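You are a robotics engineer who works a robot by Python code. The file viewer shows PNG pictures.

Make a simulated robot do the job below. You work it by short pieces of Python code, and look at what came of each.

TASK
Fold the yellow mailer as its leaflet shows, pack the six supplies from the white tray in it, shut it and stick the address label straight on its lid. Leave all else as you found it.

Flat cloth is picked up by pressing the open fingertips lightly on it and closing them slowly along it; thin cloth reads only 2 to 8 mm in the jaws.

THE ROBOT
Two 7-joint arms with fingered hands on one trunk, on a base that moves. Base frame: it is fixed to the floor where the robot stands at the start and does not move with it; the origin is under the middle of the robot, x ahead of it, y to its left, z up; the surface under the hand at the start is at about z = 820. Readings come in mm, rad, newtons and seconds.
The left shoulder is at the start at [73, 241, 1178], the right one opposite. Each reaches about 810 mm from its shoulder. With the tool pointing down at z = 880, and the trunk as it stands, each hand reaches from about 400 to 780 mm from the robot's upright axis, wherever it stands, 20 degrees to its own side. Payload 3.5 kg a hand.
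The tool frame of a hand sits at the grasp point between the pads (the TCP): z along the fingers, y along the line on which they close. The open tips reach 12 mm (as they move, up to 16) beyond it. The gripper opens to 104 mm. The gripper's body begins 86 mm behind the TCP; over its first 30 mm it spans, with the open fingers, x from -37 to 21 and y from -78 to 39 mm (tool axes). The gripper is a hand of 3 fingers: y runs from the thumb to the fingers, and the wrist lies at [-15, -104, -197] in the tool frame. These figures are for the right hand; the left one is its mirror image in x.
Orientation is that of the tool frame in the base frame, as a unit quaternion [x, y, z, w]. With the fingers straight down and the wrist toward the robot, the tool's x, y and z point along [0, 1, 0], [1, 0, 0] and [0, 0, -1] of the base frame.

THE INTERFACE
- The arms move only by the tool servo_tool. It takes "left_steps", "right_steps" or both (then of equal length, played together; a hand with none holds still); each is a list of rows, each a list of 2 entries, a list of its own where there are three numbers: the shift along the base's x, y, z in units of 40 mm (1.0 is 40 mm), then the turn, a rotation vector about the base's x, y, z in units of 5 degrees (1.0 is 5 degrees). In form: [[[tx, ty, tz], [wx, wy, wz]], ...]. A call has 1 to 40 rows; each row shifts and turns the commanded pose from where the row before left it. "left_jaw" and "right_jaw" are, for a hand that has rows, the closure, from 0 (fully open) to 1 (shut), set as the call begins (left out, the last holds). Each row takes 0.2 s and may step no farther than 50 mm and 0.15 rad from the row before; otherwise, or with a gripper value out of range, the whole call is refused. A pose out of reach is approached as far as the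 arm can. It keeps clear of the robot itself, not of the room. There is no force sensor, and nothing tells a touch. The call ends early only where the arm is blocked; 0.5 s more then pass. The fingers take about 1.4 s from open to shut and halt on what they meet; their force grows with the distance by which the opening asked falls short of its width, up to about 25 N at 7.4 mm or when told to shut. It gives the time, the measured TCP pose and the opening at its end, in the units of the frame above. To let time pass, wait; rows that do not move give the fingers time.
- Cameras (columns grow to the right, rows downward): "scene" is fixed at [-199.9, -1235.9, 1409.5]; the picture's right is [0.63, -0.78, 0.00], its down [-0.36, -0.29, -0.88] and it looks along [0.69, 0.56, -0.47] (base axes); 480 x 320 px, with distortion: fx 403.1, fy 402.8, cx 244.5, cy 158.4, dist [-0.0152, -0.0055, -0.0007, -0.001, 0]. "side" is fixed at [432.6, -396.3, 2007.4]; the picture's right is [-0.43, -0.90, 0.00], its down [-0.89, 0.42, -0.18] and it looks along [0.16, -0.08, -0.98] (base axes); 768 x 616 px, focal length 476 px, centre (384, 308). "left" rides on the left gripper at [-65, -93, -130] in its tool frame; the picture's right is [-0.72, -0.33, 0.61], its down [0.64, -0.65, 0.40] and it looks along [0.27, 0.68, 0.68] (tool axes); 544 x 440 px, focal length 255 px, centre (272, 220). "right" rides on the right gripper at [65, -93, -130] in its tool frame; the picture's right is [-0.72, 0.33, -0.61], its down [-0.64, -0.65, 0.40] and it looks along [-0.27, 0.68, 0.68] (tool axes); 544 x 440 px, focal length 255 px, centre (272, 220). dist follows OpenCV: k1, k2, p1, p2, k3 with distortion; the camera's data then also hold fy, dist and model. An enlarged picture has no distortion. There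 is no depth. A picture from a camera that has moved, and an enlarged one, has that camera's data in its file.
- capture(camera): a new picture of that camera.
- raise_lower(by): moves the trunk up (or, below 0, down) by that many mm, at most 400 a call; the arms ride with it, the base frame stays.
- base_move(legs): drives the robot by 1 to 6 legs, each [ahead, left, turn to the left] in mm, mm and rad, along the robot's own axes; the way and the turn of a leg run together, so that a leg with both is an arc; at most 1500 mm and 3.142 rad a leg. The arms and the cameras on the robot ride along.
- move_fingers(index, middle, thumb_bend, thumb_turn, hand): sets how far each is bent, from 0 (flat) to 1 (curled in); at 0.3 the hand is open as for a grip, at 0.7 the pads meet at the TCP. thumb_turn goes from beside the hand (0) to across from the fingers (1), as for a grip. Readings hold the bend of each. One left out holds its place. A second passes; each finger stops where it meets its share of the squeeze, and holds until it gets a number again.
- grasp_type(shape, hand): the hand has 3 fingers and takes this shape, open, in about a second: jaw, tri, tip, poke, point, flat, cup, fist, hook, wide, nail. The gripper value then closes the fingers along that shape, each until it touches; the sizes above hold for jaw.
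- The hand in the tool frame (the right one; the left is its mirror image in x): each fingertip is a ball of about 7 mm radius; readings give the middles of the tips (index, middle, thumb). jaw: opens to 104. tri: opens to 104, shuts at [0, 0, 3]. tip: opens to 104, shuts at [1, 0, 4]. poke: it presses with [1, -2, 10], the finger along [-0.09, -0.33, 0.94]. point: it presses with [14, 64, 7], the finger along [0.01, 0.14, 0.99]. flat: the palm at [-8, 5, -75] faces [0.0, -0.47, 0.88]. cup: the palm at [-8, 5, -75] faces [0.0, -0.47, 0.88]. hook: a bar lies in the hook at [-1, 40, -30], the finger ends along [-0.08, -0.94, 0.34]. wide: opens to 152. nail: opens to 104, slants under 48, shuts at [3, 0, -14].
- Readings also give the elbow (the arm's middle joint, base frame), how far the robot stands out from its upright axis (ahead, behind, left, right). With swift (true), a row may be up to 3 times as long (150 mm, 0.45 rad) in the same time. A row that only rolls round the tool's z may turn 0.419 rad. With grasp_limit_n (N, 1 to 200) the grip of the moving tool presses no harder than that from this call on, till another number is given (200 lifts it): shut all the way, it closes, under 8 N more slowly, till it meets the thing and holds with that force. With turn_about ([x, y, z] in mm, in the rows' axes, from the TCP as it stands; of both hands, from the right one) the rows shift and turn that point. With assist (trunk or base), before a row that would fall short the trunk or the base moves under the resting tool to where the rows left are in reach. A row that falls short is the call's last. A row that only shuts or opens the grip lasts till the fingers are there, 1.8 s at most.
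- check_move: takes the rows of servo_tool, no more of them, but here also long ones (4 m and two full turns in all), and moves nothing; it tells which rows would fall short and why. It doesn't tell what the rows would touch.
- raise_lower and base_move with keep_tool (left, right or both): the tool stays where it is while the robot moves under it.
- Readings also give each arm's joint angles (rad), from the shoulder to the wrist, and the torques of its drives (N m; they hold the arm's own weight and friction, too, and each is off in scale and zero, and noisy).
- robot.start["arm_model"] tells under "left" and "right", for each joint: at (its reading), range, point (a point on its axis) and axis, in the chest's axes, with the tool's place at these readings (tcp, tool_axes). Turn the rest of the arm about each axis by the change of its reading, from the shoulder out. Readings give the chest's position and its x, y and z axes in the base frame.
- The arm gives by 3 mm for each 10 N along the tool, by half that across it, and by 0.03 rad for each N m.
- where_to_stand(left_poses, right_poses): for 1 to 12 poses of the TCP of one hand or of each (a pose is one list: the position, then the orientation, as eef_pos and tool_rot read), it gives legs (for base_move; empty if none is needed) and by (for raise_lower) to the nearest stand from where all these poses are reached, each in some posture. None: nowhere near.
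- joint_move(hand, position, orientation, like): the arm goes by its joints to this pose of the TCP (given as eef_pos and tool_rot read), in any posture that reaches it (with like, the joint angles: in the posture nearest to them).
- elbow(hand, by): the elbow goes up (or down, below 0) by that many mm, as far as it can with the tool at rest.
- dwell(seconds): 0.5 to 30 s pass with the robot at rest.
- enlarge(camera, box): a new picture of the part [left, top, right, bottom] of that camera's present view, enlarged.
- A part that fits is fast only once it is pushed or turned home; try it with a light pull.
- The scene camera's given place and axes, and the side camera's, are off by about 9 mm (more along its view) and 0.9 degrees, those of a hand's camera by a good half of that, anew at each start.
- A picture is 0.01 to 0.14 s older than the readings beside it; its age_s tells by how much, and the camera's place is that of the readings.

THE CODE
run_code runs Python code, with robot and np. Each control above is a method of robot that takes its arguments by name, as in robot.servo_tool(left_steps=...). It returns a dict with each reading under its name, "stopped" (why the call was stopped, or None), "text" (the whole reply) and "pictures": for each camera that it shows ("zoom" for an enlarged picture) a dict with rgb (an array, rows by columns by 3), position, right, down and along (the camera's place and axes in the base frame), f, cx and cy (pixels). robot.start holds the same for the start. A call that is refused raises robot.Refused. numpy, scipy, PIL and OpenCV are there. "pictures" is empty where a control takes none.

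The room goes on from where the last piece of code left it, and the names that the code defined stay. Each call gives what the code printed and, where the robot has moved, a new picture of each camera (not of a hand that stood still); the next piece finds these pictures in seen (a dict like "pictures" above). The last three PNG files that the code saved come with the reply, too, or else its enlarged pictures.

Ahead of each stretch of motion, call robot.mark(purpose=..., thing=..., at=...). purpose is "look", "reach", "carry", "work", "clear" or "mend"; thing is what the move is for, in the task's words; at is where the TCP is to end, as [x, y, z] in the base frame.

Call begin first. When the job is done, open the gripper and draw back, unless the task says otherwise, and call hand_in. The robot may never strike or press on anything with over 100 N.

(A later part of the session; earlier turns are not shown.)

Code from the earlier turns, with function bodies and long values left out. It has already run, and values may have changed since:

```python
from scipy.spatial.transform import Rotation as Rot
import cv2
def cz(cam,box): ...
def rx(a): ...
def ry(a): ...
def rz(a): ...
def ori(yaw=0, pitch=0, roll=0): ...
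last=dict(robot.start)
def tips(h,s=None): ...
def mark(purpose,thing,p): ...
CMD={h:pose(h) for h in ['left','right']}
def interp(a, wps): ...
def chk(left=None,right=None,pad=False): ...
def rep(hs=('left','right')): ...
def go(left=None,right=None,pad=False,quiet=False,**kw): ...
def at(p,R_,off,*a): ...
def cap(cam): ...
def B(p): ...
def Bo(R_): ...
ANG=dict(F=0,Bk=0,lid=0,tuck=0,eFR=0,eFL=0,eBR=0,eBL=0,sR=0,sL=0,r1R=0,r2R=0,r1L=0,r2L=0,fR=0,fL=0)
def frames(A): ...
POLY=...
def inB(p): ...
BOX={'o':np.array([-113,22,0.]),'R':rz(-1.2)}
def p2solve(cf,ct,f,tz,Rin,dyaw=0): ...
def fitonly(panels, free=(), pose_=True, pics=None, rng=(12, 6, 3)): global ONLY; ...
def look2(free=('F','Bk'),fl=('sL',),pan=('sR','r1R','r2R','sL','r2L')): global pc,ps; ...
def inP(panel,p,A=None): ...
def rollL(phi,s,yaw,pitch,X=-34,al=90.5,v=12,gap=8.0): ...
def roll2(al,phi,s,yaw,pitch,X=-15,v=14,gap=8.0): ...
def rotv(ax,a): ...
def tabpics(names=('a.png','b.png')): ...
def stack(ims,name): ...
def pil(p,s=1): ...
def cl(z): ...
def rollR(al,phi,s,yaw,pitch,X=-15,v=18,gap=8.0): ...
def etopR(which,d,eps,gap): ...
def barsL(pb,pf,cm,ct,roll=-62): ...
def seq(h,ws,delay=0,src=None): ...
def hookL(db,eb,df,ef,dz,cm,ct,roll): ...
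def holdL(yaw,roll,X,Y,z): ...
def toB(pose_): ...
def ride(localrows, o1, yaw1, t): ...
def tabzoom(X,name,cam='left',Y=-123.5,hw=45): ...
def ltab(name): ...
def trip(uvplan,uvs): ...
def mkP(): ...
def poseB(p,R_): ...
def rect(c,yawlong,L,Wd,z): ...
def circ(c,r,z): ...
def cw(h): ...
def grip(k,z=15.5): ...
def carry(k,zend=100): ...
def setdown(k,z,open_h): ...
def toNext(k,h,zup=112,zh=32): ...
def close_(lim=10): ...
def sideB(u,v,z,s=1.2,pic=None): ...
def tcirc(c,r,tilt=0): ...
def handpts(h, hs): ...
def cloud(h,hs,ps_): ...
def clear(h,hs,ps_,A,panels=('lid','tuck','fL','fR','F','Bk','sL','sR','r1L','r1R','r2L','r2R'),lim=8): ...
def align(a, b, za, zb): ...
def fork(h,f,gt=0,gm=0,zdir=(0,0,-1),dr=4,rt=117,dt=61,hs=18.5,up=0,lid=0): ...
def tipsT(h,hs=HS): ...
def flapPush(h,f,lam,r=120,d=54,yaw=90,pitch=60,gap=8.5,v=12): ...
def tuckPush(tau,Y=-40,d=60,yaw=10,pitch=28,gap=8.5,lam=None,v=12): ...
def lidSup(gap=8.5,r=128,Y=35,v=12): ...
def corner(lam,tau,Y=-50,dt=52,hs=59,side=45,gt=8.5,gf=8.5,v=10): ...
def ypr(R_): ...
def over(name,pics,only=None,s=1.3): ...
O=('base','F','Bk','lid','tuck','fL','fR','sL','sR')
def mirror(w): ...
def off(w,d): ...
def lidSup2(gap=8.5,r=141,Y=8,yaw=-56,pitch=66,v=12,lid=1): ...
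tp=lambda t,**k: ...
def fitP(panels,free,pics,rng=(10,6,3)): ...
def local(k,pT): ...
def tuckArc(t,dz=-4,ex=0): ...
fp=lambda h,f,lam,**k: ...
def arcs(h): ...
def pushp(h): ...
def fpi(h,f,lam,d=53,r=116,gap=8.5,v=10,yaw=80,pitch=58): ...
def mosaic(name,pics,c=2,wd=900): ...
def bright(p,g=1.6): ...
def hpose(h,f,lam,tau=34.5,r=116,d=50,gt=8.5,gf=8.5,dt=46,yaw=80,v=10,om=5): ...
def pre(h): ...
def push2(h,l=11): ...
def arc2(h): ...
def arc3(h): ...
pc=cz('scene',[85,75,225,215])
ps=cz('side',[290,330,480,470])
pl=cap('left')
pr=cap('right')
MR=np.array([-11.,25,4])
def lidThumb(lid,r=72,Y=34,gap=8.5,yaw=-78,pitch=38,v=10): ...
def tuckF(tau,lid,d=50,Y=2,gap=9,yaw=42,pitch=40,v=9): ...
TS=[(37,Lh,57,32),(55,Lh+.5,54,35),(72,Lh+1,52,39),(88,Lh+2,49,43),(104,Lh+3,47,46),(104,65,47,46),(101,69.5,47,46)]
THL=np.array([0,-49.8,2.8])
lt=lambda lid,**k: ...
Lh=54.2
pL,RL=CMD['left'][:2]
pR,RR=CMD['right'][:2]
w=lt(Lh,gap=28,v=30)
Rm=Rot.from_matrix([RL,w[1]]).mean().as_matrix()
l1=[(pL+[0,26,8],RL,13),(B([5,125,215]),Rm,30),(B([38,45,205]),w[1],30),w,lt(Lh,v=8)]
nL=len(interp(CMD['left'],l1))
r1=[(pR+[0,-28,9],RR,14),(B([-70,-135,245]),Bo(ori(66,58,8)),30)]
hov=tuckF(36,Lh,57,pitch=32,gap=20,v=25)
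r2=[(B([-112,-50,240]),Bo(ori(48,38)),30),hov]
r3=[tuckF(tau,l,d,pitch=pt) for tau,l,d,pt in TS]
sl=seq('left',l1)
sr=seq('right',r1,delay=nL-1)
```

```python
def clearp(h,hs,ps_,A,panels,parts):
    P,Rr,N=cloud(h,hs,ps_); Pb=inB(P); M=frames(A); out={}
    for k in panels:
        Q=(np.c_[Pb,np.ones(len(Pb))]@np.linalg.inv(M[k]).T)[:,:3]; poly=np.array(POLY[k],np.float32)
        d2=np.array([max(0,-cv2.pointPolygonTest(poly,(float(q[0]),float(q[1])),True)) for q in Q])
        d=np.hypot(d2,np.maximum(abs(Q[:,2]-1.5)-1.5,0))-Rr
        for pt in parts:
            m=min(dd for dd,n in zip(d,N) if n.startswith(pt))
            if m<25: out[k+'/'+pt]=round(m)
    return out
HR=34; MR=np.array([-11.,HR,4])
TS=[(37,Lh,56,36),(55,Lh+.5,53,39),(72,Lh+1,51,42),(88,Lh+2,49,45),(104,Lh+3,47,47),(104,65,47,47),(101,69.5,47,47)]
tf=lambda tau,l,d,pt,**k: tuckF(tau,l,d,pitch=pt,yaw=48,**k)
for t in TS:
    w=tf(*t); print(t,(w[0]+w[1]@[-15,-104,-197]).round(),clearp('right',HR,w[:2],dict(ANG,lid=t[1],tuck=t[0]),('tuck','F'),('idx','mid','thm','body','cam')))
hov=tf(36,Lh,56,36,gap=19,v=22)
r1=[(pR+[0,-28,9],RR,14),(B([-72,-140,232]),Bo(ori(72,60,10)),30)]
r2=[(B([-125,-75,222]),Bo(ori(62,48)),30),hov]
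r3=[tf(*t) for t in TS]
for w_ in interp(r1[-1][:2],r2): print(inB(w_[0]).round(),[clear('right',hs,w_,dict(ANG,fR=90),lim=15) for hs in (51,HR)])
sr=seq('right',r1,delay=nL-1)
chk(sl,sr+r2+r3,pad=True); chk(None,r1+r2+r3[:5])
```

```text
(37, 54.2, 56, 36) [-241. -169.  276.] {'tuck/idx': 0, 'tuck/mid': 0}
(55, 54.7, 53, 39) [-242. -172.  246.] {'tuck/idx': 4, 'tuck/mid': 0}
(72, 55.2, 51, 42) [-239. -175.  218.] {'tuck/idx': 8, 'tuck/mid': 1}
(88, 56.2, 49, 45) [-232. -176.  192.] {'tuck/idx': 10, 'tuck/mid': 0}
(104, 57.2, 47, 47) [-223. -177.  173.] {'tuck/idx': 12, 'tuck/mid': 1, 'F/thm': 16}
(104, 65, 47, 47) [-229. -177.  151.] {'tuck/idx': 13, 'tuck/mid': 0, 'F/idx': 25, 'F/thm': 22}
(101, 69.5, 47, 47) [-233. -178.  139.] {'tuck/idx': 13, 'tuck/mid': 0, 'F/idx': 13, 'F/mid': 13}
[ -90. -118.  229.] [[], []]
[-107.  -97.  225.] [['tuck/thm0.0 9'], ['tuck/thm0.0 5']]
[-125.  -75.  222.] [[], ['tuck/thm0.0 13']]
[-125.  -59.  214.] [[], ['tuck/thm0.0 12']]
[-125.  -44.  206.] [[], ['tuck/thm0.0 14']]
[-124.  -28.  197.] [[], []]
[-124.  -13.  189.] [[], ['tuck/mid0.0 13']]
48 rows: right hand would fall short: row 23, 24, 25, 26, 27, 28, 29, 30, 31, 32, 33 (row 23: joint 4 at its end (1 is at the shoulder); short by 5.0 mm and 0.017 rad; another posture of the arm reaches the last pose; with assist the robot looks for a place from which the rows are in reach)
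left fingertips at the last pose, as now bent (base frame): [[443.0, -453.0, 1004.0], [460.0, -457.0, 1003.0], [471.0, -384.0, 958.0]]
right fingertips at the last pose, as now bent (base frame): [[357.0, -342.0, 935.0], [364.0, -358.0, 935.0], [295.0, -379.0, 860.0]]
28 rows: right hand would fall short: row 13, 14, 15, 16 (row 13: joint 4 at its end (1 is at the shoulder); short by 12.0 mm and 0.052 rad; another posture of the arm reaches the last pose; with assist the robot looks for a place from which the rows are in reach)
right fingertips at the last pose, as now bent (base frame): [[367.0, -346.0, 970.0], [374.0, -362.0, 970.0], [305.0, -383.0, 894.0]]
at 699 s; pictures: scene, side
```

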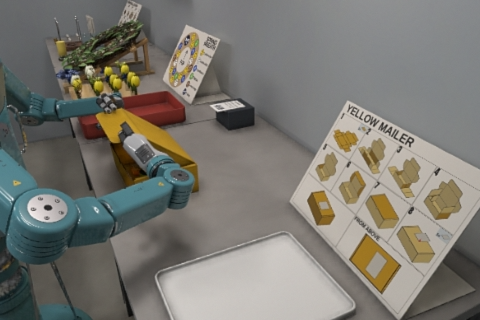

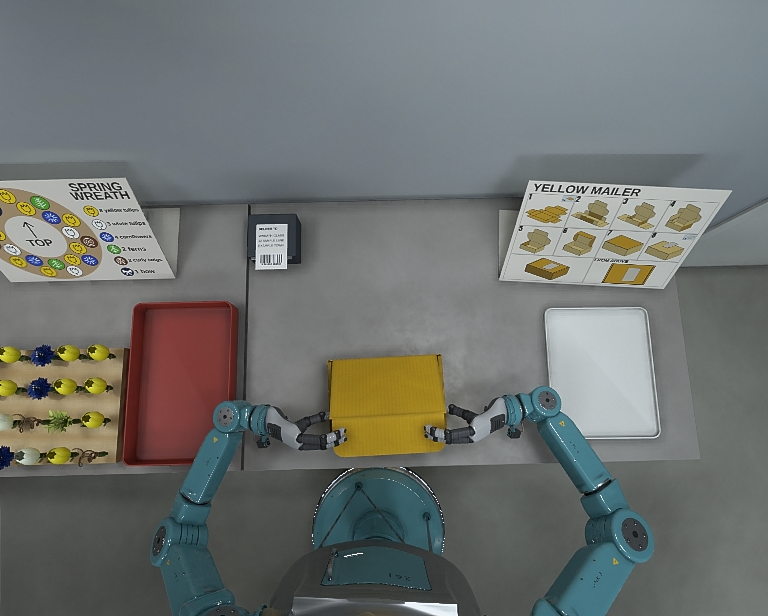

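```python
HR=50.5; MR=np.array([-11.,51.3,4])
SH=np.array([-420.8,42.9,358])+rz(-4)@[0,-241,0]
for yaw in (54,60):
  TS=[(37,Lh,54,44),(55,Lh+.5,52,45),(72,Lh+1,50,46),(88,Lh+2,48,47),(104,Lh+3,46,47),(104,65,46,47),(101,69.5,46,47)]
  tf=lambda tau,l,d,pt,yaw=yaw,**k: tuckF(tau,l,d,pitch=pt,yaw=yaw,**k)
  for t in TS:
    w=tf(*t); wr=w[0]+w[1]@[-15,-104,-197]; print(yaw,t,wr.round(),round(np.linalg.norm(wr-SH)),clearp('right',HR,w[:2],dict(ANG,lid=t[1],tuck=t[0]),('tuck','F'),('idx','mid','thm','body','cam')))
tf=lambda tau,l,d,pt,**k: tuckF(tau,l,d,pitch=pt,yaw=57,**k)
hov=tf(36,Lh,54,44,gap=17,v=25)
r1=[(pR+[0,-28,9],RR,14),(B([-108,-125,185]),Bo(ori(72,60,10)),25),(B([-122,-70,182]),Bo(ori(64,50,2)),25),hov]
r3=[tf(*t) for t in TS]
for w_ in interp(CMD['right'],r1): print(inB(w_[0]).round(),clearp('right',HR,w_,dict(ANG,fR=90,tuck=35),('tuck','fR','F','sR'),('idx','mid','thm','body','cam')))
sr=seq('right',r1,delay=nL-1)
chk(sl,sr,pad=True); chk(None,r1+r3)
```

```text
54 (37, 54.2, 54, 44) [-232. -201.  231.] 242 {'tuck/idx': 0, 'tuck/mid': 0}
54 (55, 54.7, 52, 45) [-231. -202.  209.] 254 {'tuck/idx': 4, 'tuck/mid': 0}
54 (72, 55.2, 50, 46) [-226. -202.  189.] 270 {'tuck/idx': 8, 'tuck/mid': 0}
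54 (88, 56.2, 48, 47) [-219. -202.  171.] 287 {'tuck/idx': 11, 'tuck/mid': 0}
54 (104, 57.2, 46, 47) [-209. -202.  162.] 301 {'tuck/idx': 13, 'tuck/mid': 1}
54 (104, 65, 46, 47) [-215. -202.  140.] 312 {'tuck/idx': 14, 'tuck/mid': 1}
54 (101, 69.5, 46, 47) [-219. -202.  127.] 318 {'tuck/idx': 14, 'tuck/mid': 1, 'F/idx': 14, 'F/mid': 13}
60 (37, 54.2, 54, 44) [-209. -215.  231.] 262 {'tuck/idx': 0, 'tuck/mid': 0}
60 (55, 54.7, 52, 45) [-209. -215.  209.] 274 {'tuck/idx': 4, 'tuck/mid': 0}
60 (72, 55.2, 50, 46) [-204. -215.  189.] 289 {'tuck/idx': 9, 'tuck/mid': 0}
60 (88, 56.2, 48, 47) [-196. -216.  171.] 306 {'tuck/idx': 12, 'tuck/mid': 0}
60 (104, 57.2, 46, 47) [-186. -215.  162.] 320 {'tuck/idx': 14, 'tuck/mid': 1, 'F/thm': 21}
60 (104, 65, 46, 47) [-192. -215.  140.] 329 {'tuck/idx': 15, 'tuck/mid': 1}
60 (101, 69.5, 46, 47) [-196. -216.  127.] 334 {'tuck/idx': 15, 'tuck/mid': 1, 'F/idx': 14, 'F/mid': 13}
[ -55. -113.  164.] {'tuck/idx': 3, 'tuck/mid': 12, 'fR/thm': 2}
[ -56. -122.  167.] {'tuck/idx': 6, 'tuck/mid': 15, 'fR/thm': 12}
[ -56. -131.  170.] {'tuck/idx': 9, 'tuck/mid': 18, 'fR/thm': 21}
[ -65. -130.  172.] {'tuck/idx': 14, 'tuck/mid': 22, 'fR/thm': 21}
[ -73. -129.  175.] {'tuck/idx': 19, 'tuck/mid': 25, 'fR/thm': 22}
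[ -82. -128.  177.] {'tuck/idx': 23}
[ -91. -127.  180.] {}
[ -99. -126.  182.] {}
[-108. -125.  185.] {}
[-113. -107.  184.] {}
[-117.  -88.  183.] {'tuck/idx': 24, 'tuck/mid': 23}
[-122.  -70.  182.] {'tuck/idx': 20, 'tuck/mid': 21}
[-124.  -48.  176.] {'tuck/idx': 13, 'tuck/mid': 13}
[-125.  -25.  171.] {'tuck/idx': 5, 'tuck/mid': 6}
29 rows: right hand would fall short: row 29 (row 29: joint 4 at its end (1 is at the shoulder); short by 7.0 mm and 0.035 rad; the last pose is in reach with the trunk moved by 50.0 mm; with assist the robot looks for a place from which the rows are in reach)
left fingertips at the last pose, as now bent (base frame): [[443.0, -453.0, 1004.0], [460.0, -457.0, 1003.0], [472.0, -384.0, 958.0]]
right fingertips at the last pose, as now bent (base frame): [[332.0, -344.0, 1023.0], [342.0, -358.0, 1023.0], [273.0, -392.0, 951.0]]
29 rows: right hand would fall short: row 14 (row 14: joint 4 at its end (1 is at the shoulder); short by 8.0 mm and 0.035 rad; another posture of the arm reaches the last pose; with assist the robot looks for a place from which the rows are in reach)
right fingertips at the last pose, as now bent (base frame): [[344.0, -349.0, 923.0], [354.0, -363.0, 923.0], [288.0, -395.0, 848.0]]
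at 699 s; pictures: scene, side
```

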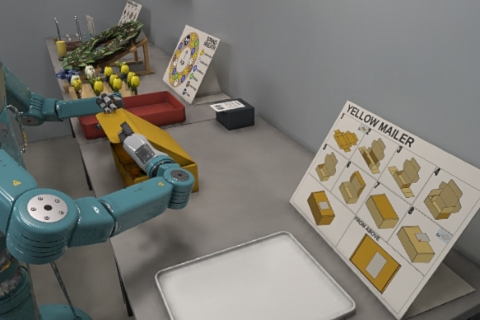

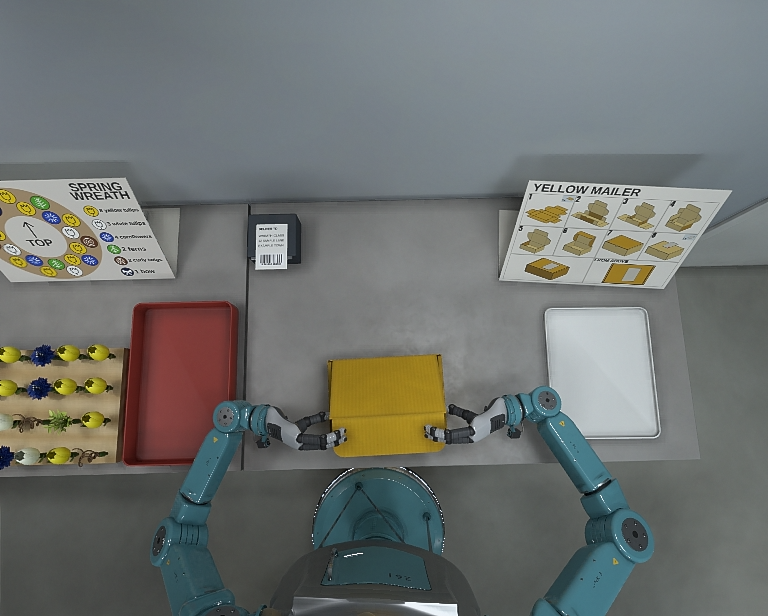

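```python
tf=lambda tau,l,d,pt,yw,**k: tuckF(tau,l,d,pitch=pt,yaw=yw,**k)
TS=[(37,Lh,53,48,64),(55,Lh+.5,51,48,63),(72,Lh+1,49,48,61),(88,Lh+2,47,48,59),(104,Lh+3,46,48,57),(104,65,46,48,57),(101,69.5,46,48,57)]
hov=tf(36,Lh,53,48,64,gap=17,v=25)
r1=[(pR+[0,-28,9],RR,14),(B([-104,-125,183]),Bo(ori(74,62,10)),25),(B([-116,-70,178]),Bo(ori(68,53,2)),25),hov]
r3=[tf(*t) for t in TS]
for w_ in interp(CMD['right'],r1+r3)[7:]: print(inB(w_[0]).round(),clearp('right',HR,w_,dict(ANG,fR=90,tuck=35),('fR','F','sR'),('thm','body','cam')),clearp('right',HR,w_,dict(ANG,fR=90,tuck=35),('tuck',),('thm',)),end='; ')
sr=seq('right',r1,delay=nL-1)
if chk(sl,sr,pad=True) and chk(None,r1+r3):
    mark('reach','lid tuck',hov[0])
    go(sl,sr,pad=True)
    pc=cz('scene',[85,75,225,215]); ps=cz('side',[290,330,480,470]); pl=cap('left'); pr=cap('right')
    ANG.update(fL=90,fR=90,tuck=35)
    fitonly(('F','sL','sR','lid','tuck'),('lid','tuck'),pics=[ps,pc,pl,pr],rng=(12,6,4))
    over('a.png',[ps,pc,pl,pr],O,1.2)
    print((local('lid',tips('left')[2])-[166,0,1.5]).round(1),[(local('tuck',t)-[329.5,0,1.5]).round(1) for t in tips('right')])
```

```text
[ -96. -126.  181.] {} {}; [-104. -125.  183.] {} {}; [-108. -107.  181.] {} {}; [-112.  -88.  180.] {} {}; [-116.  -70.  178.] {} {}; [-118.  -48.  173.] {} {'tuck/thm': 25}; [-119.  -27.  168.] {} {'tuck/thm': 24}; [-120.  -27.  159.] {} {}; [-120.  -26.  150.] {} {}; [-120.  -26.  141.] {} {}; [-118.  -26.  134.] {} {}; [-116.  -25.  126.] {} {}; [-112.  -25.  120.] {} {}; [-109.  -24.  113.] {} {}; [-105.  -24.  108.] {} {}; [-101.  -23.  103.] {'F/thm': 23} {}; [-103.  -23.   95.] {} {}; [-105.  -23.   88.] {} {}; [-107.  -23.   81.] {} {}; [-109.  -23.   75.] {} {}; [-111.  -23.   69.] {} {}; 29 rows: every row is in reach
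28 rows: every row is in reach
left tcp [ 40.5   3.9 163.8] err [ 0.38 -0.71  0.37] rot [ 0.3   0.22 -0.03] w 83.2 elbow [-140.67  411.59  231.7 ] 
   tips [[38.7, -39.8, 186.3], [55.7, -39.1, 185.7], [35.9, 44.8, 134.5]] q [1.192, 0.585, -1.07, 1.649, -1.297, 0.752, 2.398]
right tcp [-118.29  -19.6   167.7 ] err [-0.64  0.95 -0.52] rot [-0.09 -0.16  0.26] w 89.4 elbow [-320.78 -467.3   257.6 ] 
   tips [[-109.0, 16.2, 203.2], [-93.2, 10.1, 203.2], [-130.6, -49.2, 127.3]] q [0.969, 1.148, -1.323, 2.407, -0.101, -0.023, 1.14]
auto {'x': -4.3, 'y': 11.0, 'yaw': 2.1, 'lid': 53.3, 'tuck': 34.7} n 316 med 0.69
[ 67.9  32.3 -10.6] [array([ 66.2,   9.1, -11.5]), array([ 50.7,   2.4, -12.7]), array([ 84.2, -55.5,  66. ])]
at 705 s; pictures: scene, right, left, side, o.png, a.png
```

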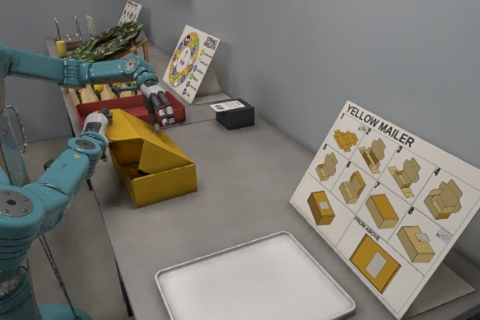

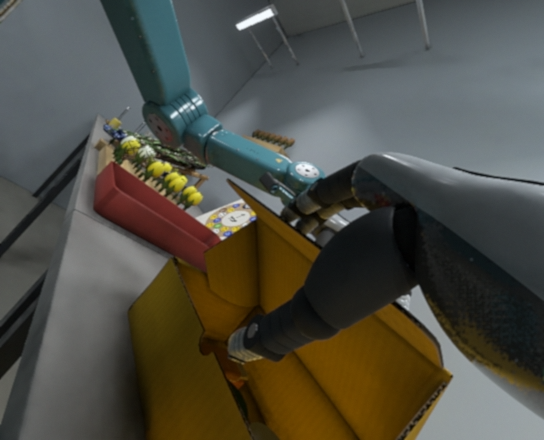

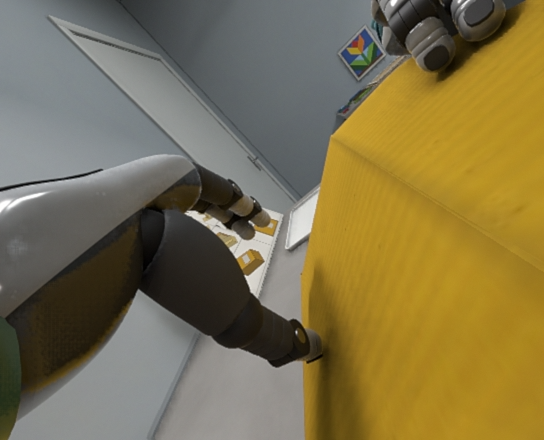

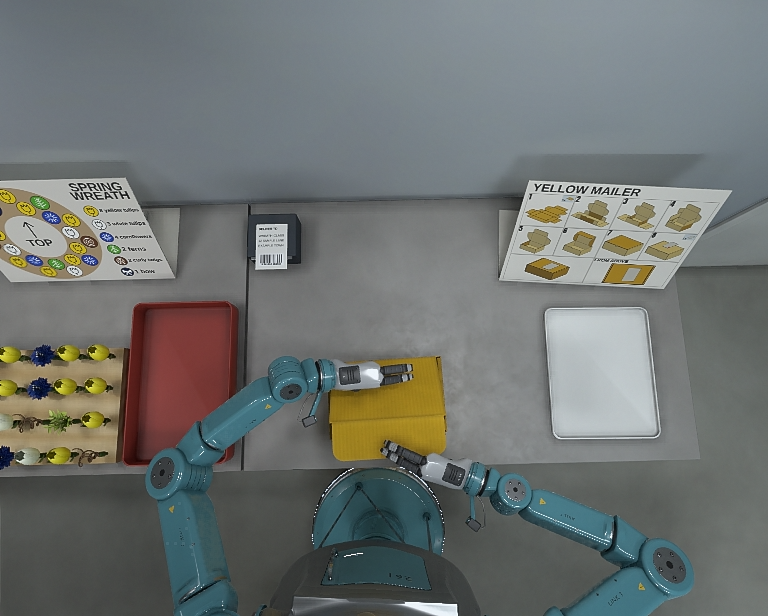

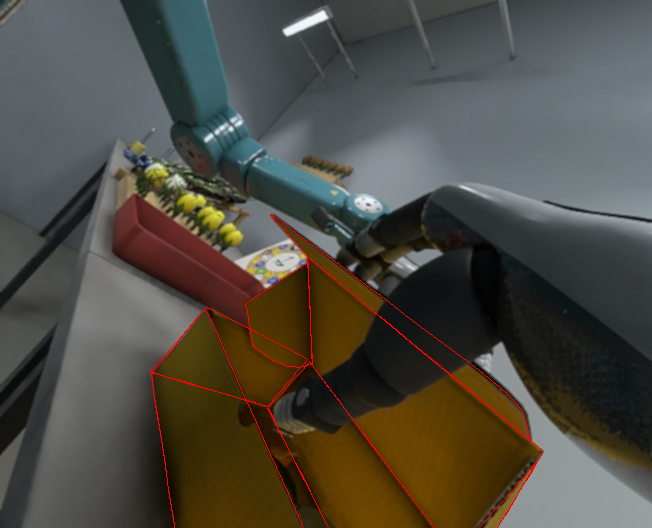

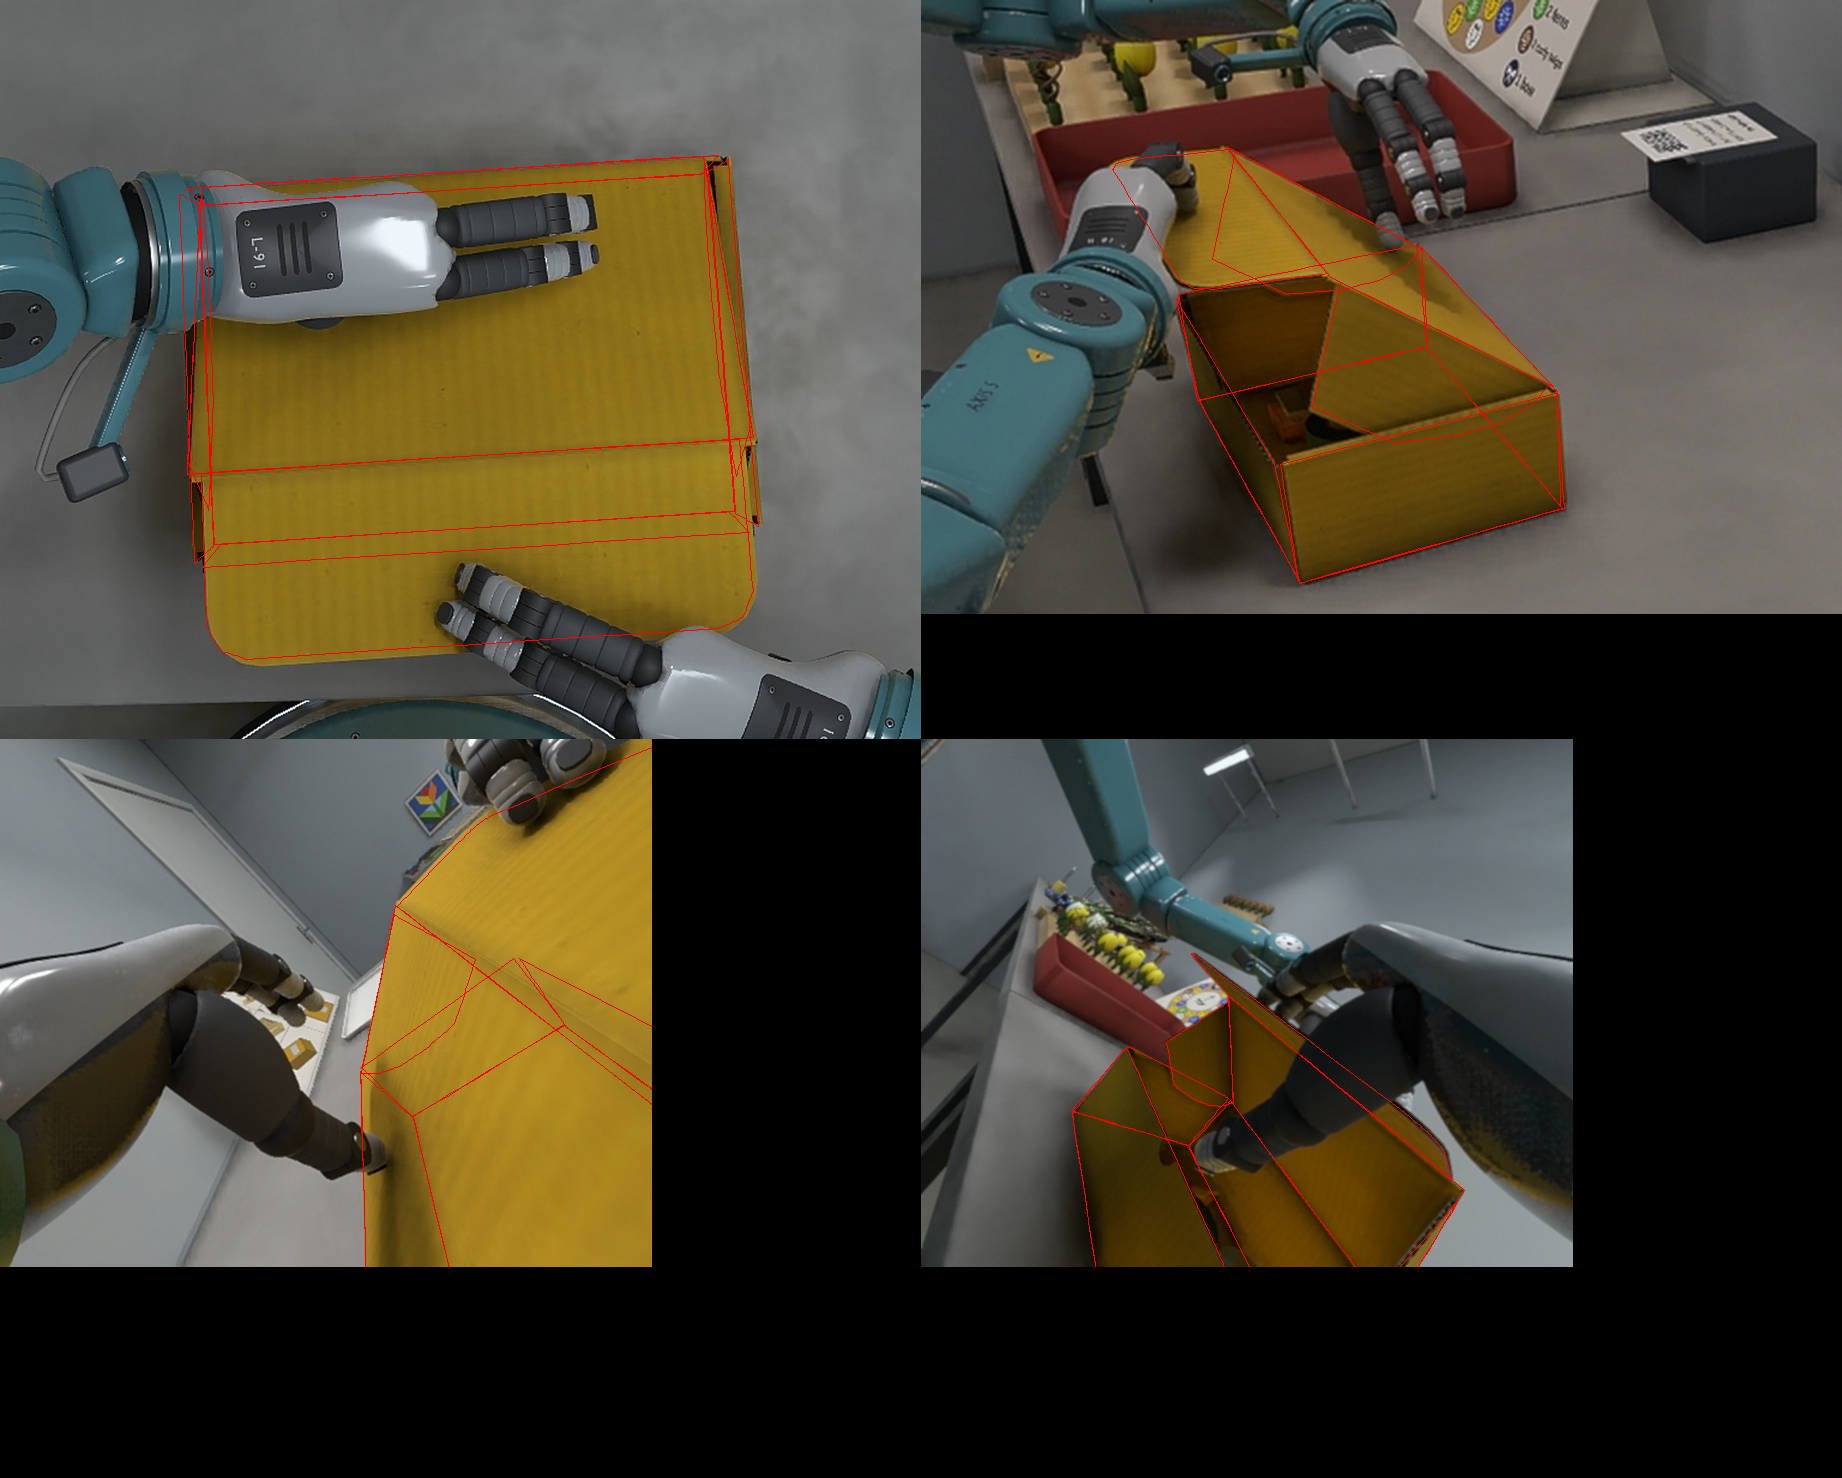

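```python
BOX['o']=np.array([-4.6,10.6,0]); BOX['R']=rz(2.05); Lh=53.4
thL=tips('left')[2]; locL=local('lid',thL); pL0,RL0=CMD['left'][:2]; BOXl=(BOX['o'].copy(),BOX['R'].copy())
def lfollow(lid,dz=0,v=8):
    q=BOXl[0]+BOXl[1]@(frames(dict(ANG,lid=lid))['lid']@np.r_[locL,1])[:3]; return (pL0+(q-thL)+[0,0,dz],RL0,v)
TS=[(37,Lh,53,48,64),(55,Lh+.5,51,48,63),(72,Lh+1,49,48,61),(88,Lh+2,47,48,59),(104,Lh+3,46,48,57),(104,65,46,48,57),(101,69.5,46,48,57)]
r3=[tf(*t) for t in TS]
mark('work','lid tuck',r3[-1][0])
go([lfollow(Lh+2)],r3[:4])
def look(free=('lid','tuck'),rng=(16,8,4),pan=('F','sL','sR','lid','tuck')):
    global pc,ps,pl,pr
    pc=cz('scene',[85,95,225,225]); ps=cz('side',[290,330,480,480]); pl=cap('left'); pr=cap('right')
    fitonly(pan,free,pics=[ps,pc,pl,pr],rng=rng)
    over('a.png',[ps,pc,pl,pr],O,1.2)
ANG.update(lid=57,tuck=84); look()
print((local('lid',tips('left')[2])-[166,0,1.5]).round(1),[(local('tuck',t)-[329.5,0,1.5]).round(1) for t in tips('right')])
```

```text
left tcp [ 38.1    4.35 162.5 ] err [-0.2  -0.2   0.77] rot [ 0.17  0.27 -0.16] w 85.1 elbow [-142.14  411.68  225.9 ] 
   tips [[36.2, -39.3, 185.1], [53.2, -38.6, 184.5], [34.5, 45.5, 133.8]] q [1.166, 0.581, -1.047, 1.658, -1.318, 0.761, 2.403]
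right tcp [-112.94  -18.8   115.2 ] err [-1.01 -1.24 -0.41] rot [-0.04 -0.15  0.08] w 87.8 elbow [-349.36 -450.46  208.6 ] 
   tips [[-100.6, 16.0, 150.8], [-85.4, 8.6, 150.7], [-127.8, -47.2, 74.8]] q [0.614, 1.056, -1.121, 2.328, -0.206, -0.042, 1.042]
auto {'x': 9.1, 'y': 12.9, 'yaw': 3.6, 'lid': 67.1, 'tuck': 62.7} n 281 med 0.67
[ 75.9  30.9 -19.8] [array([ 40.5,   9.9, -27.7]), array([ 28.9,   1.6, -18.7]), array([111.4, -51.4,  13.9])]
at 707 s; pictures: scene, right, side, o.png, a.png
```

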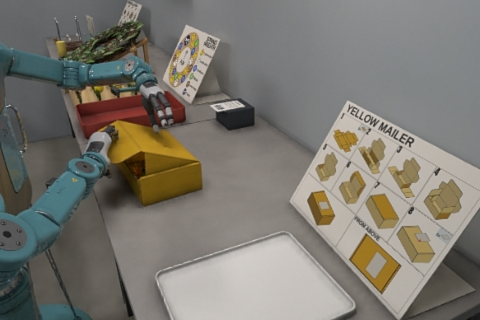

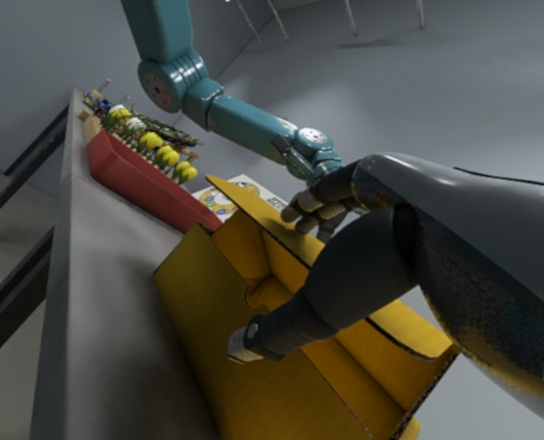

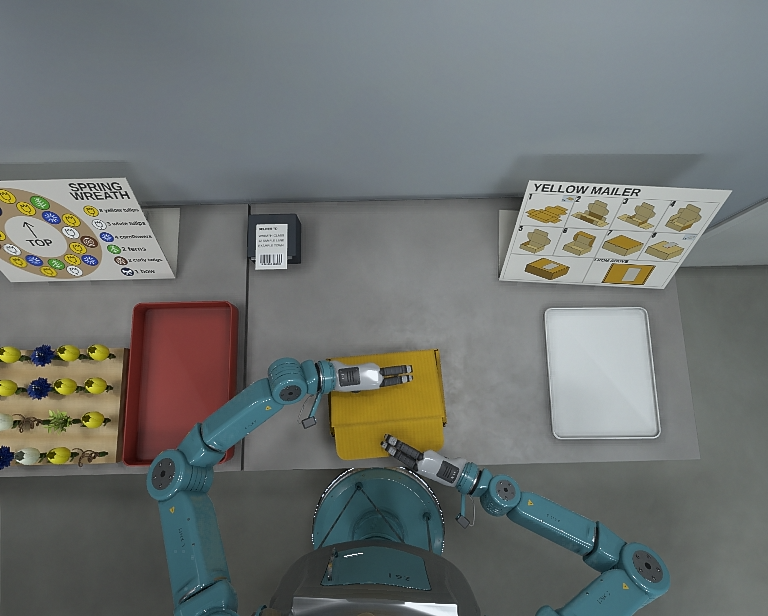

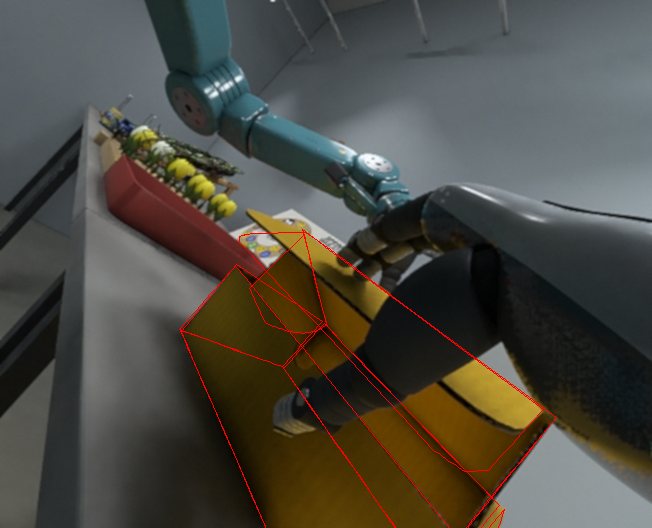

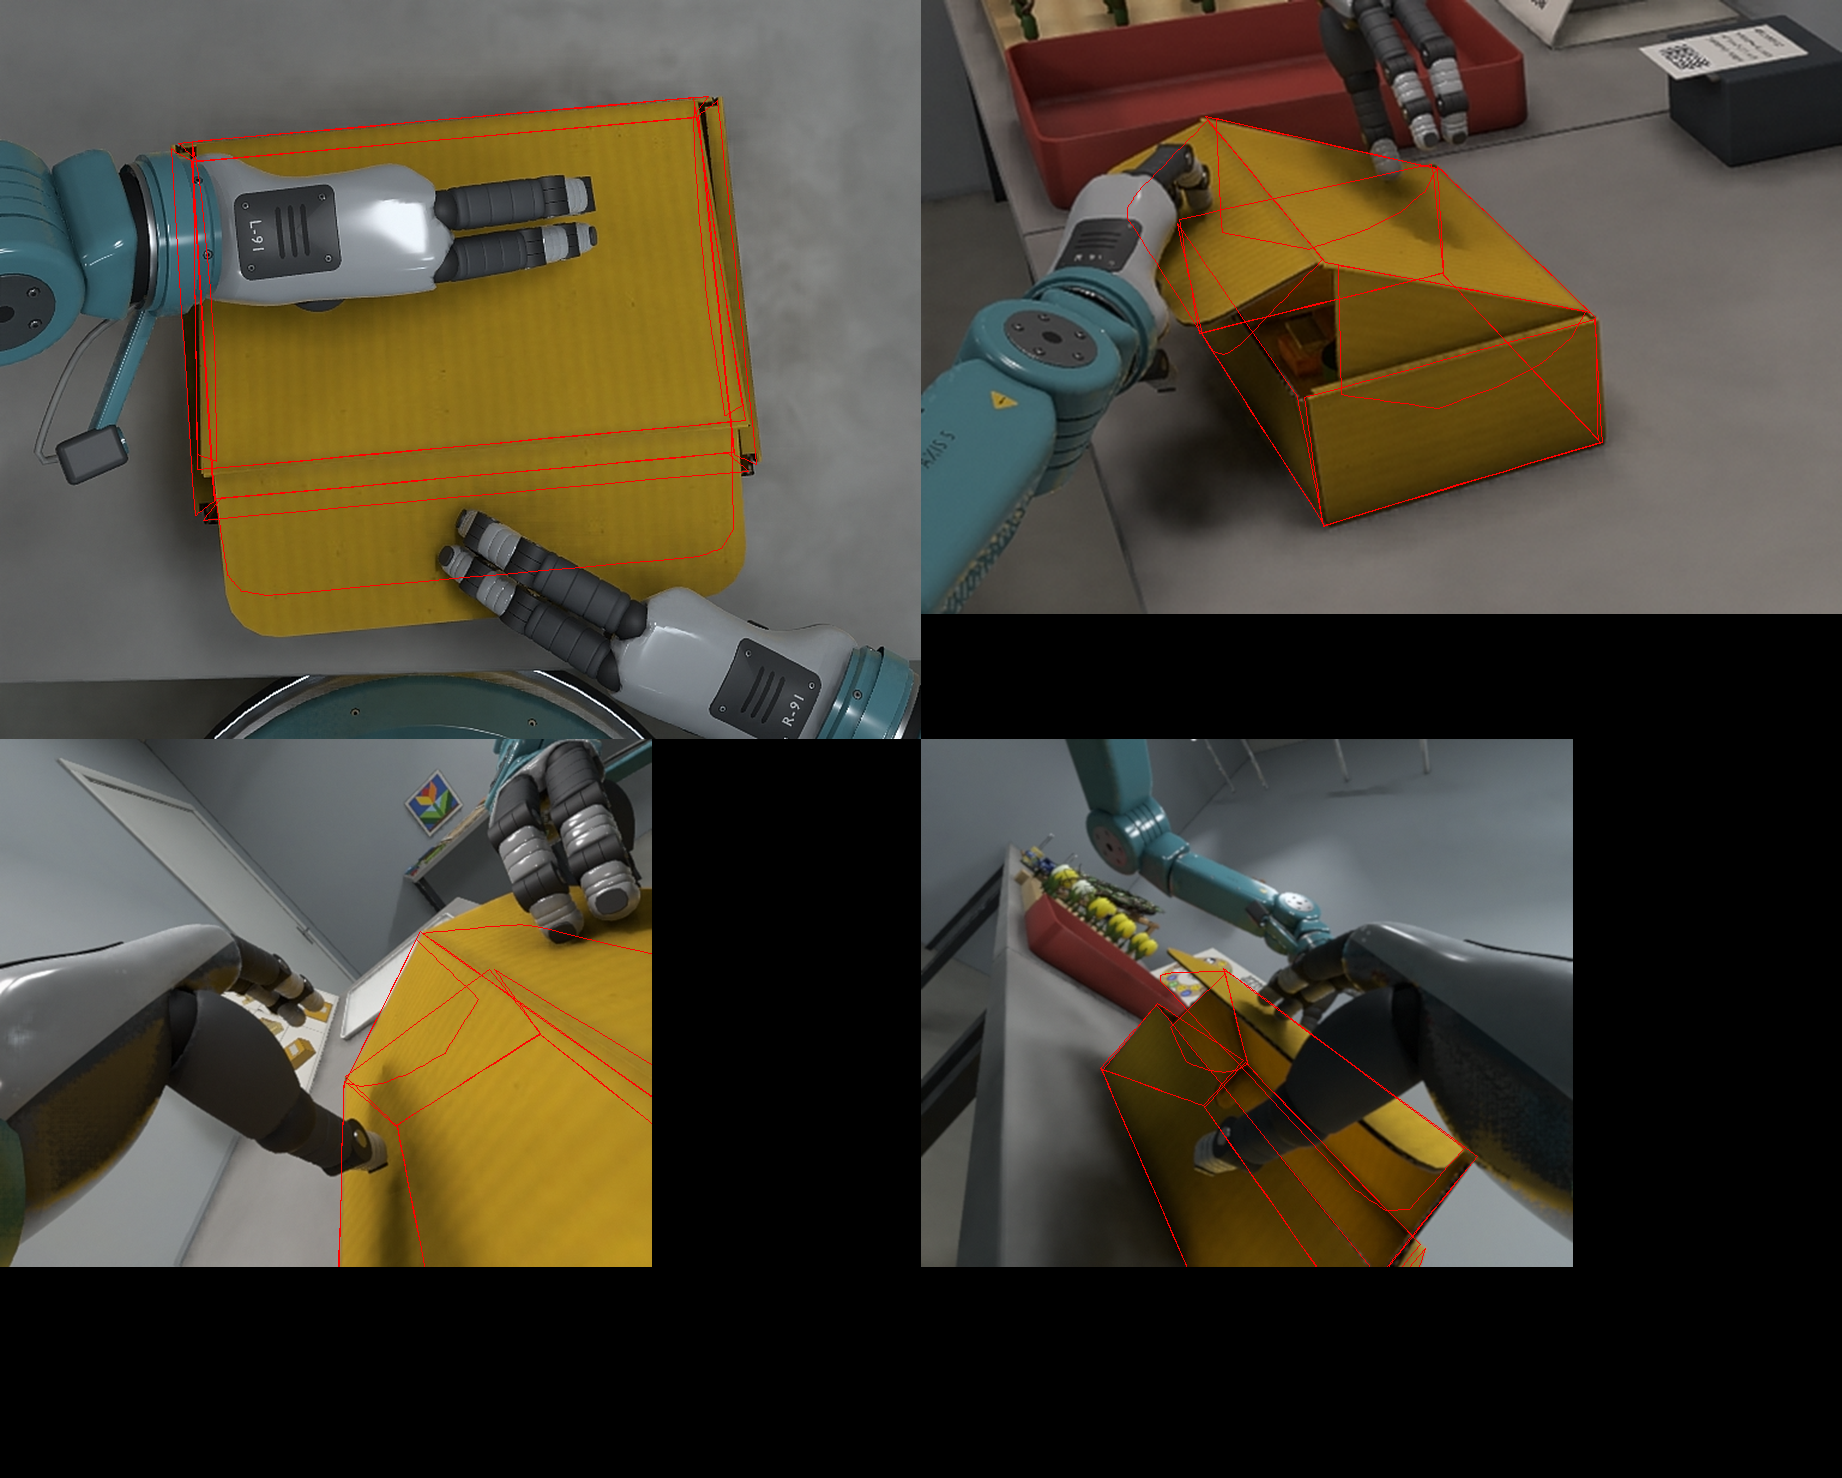

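```python
ANG.update(tuck=45); fitonly(('F','sL','sR','lid','tuck'),('lid','tuck'),pics=[ps,pc,pl,pr],rng=(12,6,3))
print((local('lid',tips('left')[2])-[166,0,1.5]).round(1),[(local('tuck',t)-[329.5,0,1.5]).round(1) for t in tips('right')])
HR=32; MR=np.array([-11.,HR,4])
def edgeP(tau,lid,up=6,gap=0,Y=8,yaw=76,pitch=48,lean=18,v=8):
    R_=Bo(ry(lean)@ori(yaw,pitch)); A=dict(ANG,lid=lid,tuck=tau); e=(frames(A)['tuck']@[406,Y,1.5,1])[:3]
    p=B(e+[-25,0,-up])-R_@MR
    P,Rr,N=cloud('right',HR,(p,R_)); k=[i for i,n in enumerate(N) if n.startswith('mid')]; Pb=inB(P[k]); M=np.linalg.inv(frames(A)['tuck'])
    for dx in np.arange(0,40,.25):
        Q=(np.c_[Pb+[dx,0,0],np.ones(len(Pb))]@M.T)[:,:3]
        d=np.hypot(np.maximum(0,np.maximum(Q[:,0]-406,329.5-Q[:,0])),np.maximum(abs(Q[:,2]-1.5)-1.5,0))-Rr[k]
        if d.min()<=0: break
    return (p+BOX['R']@[dx-gap,0,0],R_,v)
for tau,l,ln in ((34.5,54,18),(50,54,18),(70,54.5,18),(90,55,16),(105,56,13)):
    w=edgeP(tau,l,lean=ln); wr=w[0]+w[1]@[-15,-104,-197]; A=dict(ANG,lid=l,tuck=tau)
    print(tau,inB(w[0]+w[1]@MR).round(1),(frames(A)['tuck']@[406,0,1.5,1])[[0,2]].round(1),wr.round(),round(np.linalg.norm(wr-SH)),clearp('right',HR,w[:2],A,('tuck','F'),('idx','mid','thm','body','cam')))
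print(ypr(w[1]))
```

```text
auto {'x': 8.9, 'y': 12.7, 'yaw': 3.7, 'lid': 67.2, 'tuck': 40.5} n 309 med 0.73
[ 75.7  31.1 -20. ] [array([ 47.6,  10.3, -10.5]), array([33.5,  1.9, -6.6]), array([ 97.7, -51. ,  54.6])]
34.5 [-127.4    8.   184.3] [-116.9  190.3] [-145. -224.  233.] 319 {'tuck/idx': 16, 'tuck/mid': 0, 'tuck/body': 23}
50 [-126.3    8.   163.7] [-115.5  169.7] [-144. -224.  212.] 329 {'tuck/idx': 16, 'tuck/mid': 0, 'tuck/body': 23}
70 [-117.6    8.   137.3] [-106.3  143.3] [-135. -223.  186.] 349 {'tuck/idx': 16, 'tuck/mid': 0, 'tuck/body': 23}
90 [-99.8   8.  116.1] [-88.8 122.1] [-119. -222.  163.] 374 {'tuck/idx': 16, 'tuck/mid': 0, 'tuck/body': 19}
105 [-82.5   8.  103.3] [-72.  109.3] [-104. -221.  148.] 395 {'tuck/idx': 16, 'tuck/mid': 0, 'tuck/body': 12, 'F/idx': 19, 'F/mid': 13, 'F/thm': 18}
('z', array([ 0.02,  0.72, -0.69]), 'y', array([0.32, 0.65, 0.69]))
at 707 s; pictures: none, as the robot has not moved
```

```python
pR,RR=CMD['right'][:2]
e0=edgeP(34.5,54.5,gap=14,Y=15,v=14)
Rm=Rot.from_matrix([RR,e0[1]]).mean().as_matrix()
m0=tips('right')[1]
r1=[(pR+[0,0,30],RR,15),at([-98,14,207],Rm,MR,22),at(e0[0]+e0[1]@MR+[-3,0,20],e0[1],MR,20),e0]
l1=[(CMD['left'][0]+[4.5,-10,6.5],CMD['left'][1],6)]
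sl=seq('left',l1); sr=seq('right',r1)
if chk(sl,sr,pad=True):
    mark('mend','lid tuck',e0[0])
    go(sl,sr,pad=True,right_jaw=cw(33))
    ANG.update(lid=55,tuck=35); look()
    print(last['right_fingertips'])
    print((local('lid',tips('left')[2])-[166,0,1.5]).round(1),[(local('tuck',t)-[329.5,0,1.5]).round(1) for t in tips('right')])
```

```text
9 rows: every row is in reach
left tcp [ 40.97  -5.55 167.1 ] err [-1.83 -0.1  -1.13] rot [ 0.19  0.2  -0.02] w 85.0 elbow [-137.38  401.98  230.3 ] 
   tips [[39.2, -49.3, 189.7], [56.2, -48.5, 189.1], [37.3, 35.6, 138.4]] q [1.192, 0.55, -1.056, 1.634, -1.328, 0.763, 2.423]
right tcp [-155.52   -4.28  167.1 ] err [-0.56 -0.46 -0.47] rot [ 0.28 -0.2   0.14] w 51.4 elbow [-273.15 -463.03  315.1 ] 
   tips [[-149.5, 21.4, 188.4], [-134.1, 19.4, 182.2], [-167.3, -25.3, 143.3]] q [1.543, 1.073, -1.885, 2.311, 0.19, 0.225, 1.253]
auto {'x': 9.2, 'y': 11.2, 'yaw': 3.7, 'lid': 56.7, 'tuck': 30.5} n 297 med 0.71
[[5.3, 33.3, 3.4], [-11.4, 33.1, 4.9], [0.2, -33.8, 2.2]]
[ 79.1  22.5 -10.9] [array([112.9,  20.6,   0.7]), array([97.1, 17.6,  5.4]), array([129.5, -24.9,  47.5])]
at 710 s; pictures: scene, right, left, side, o.png, a.png
```

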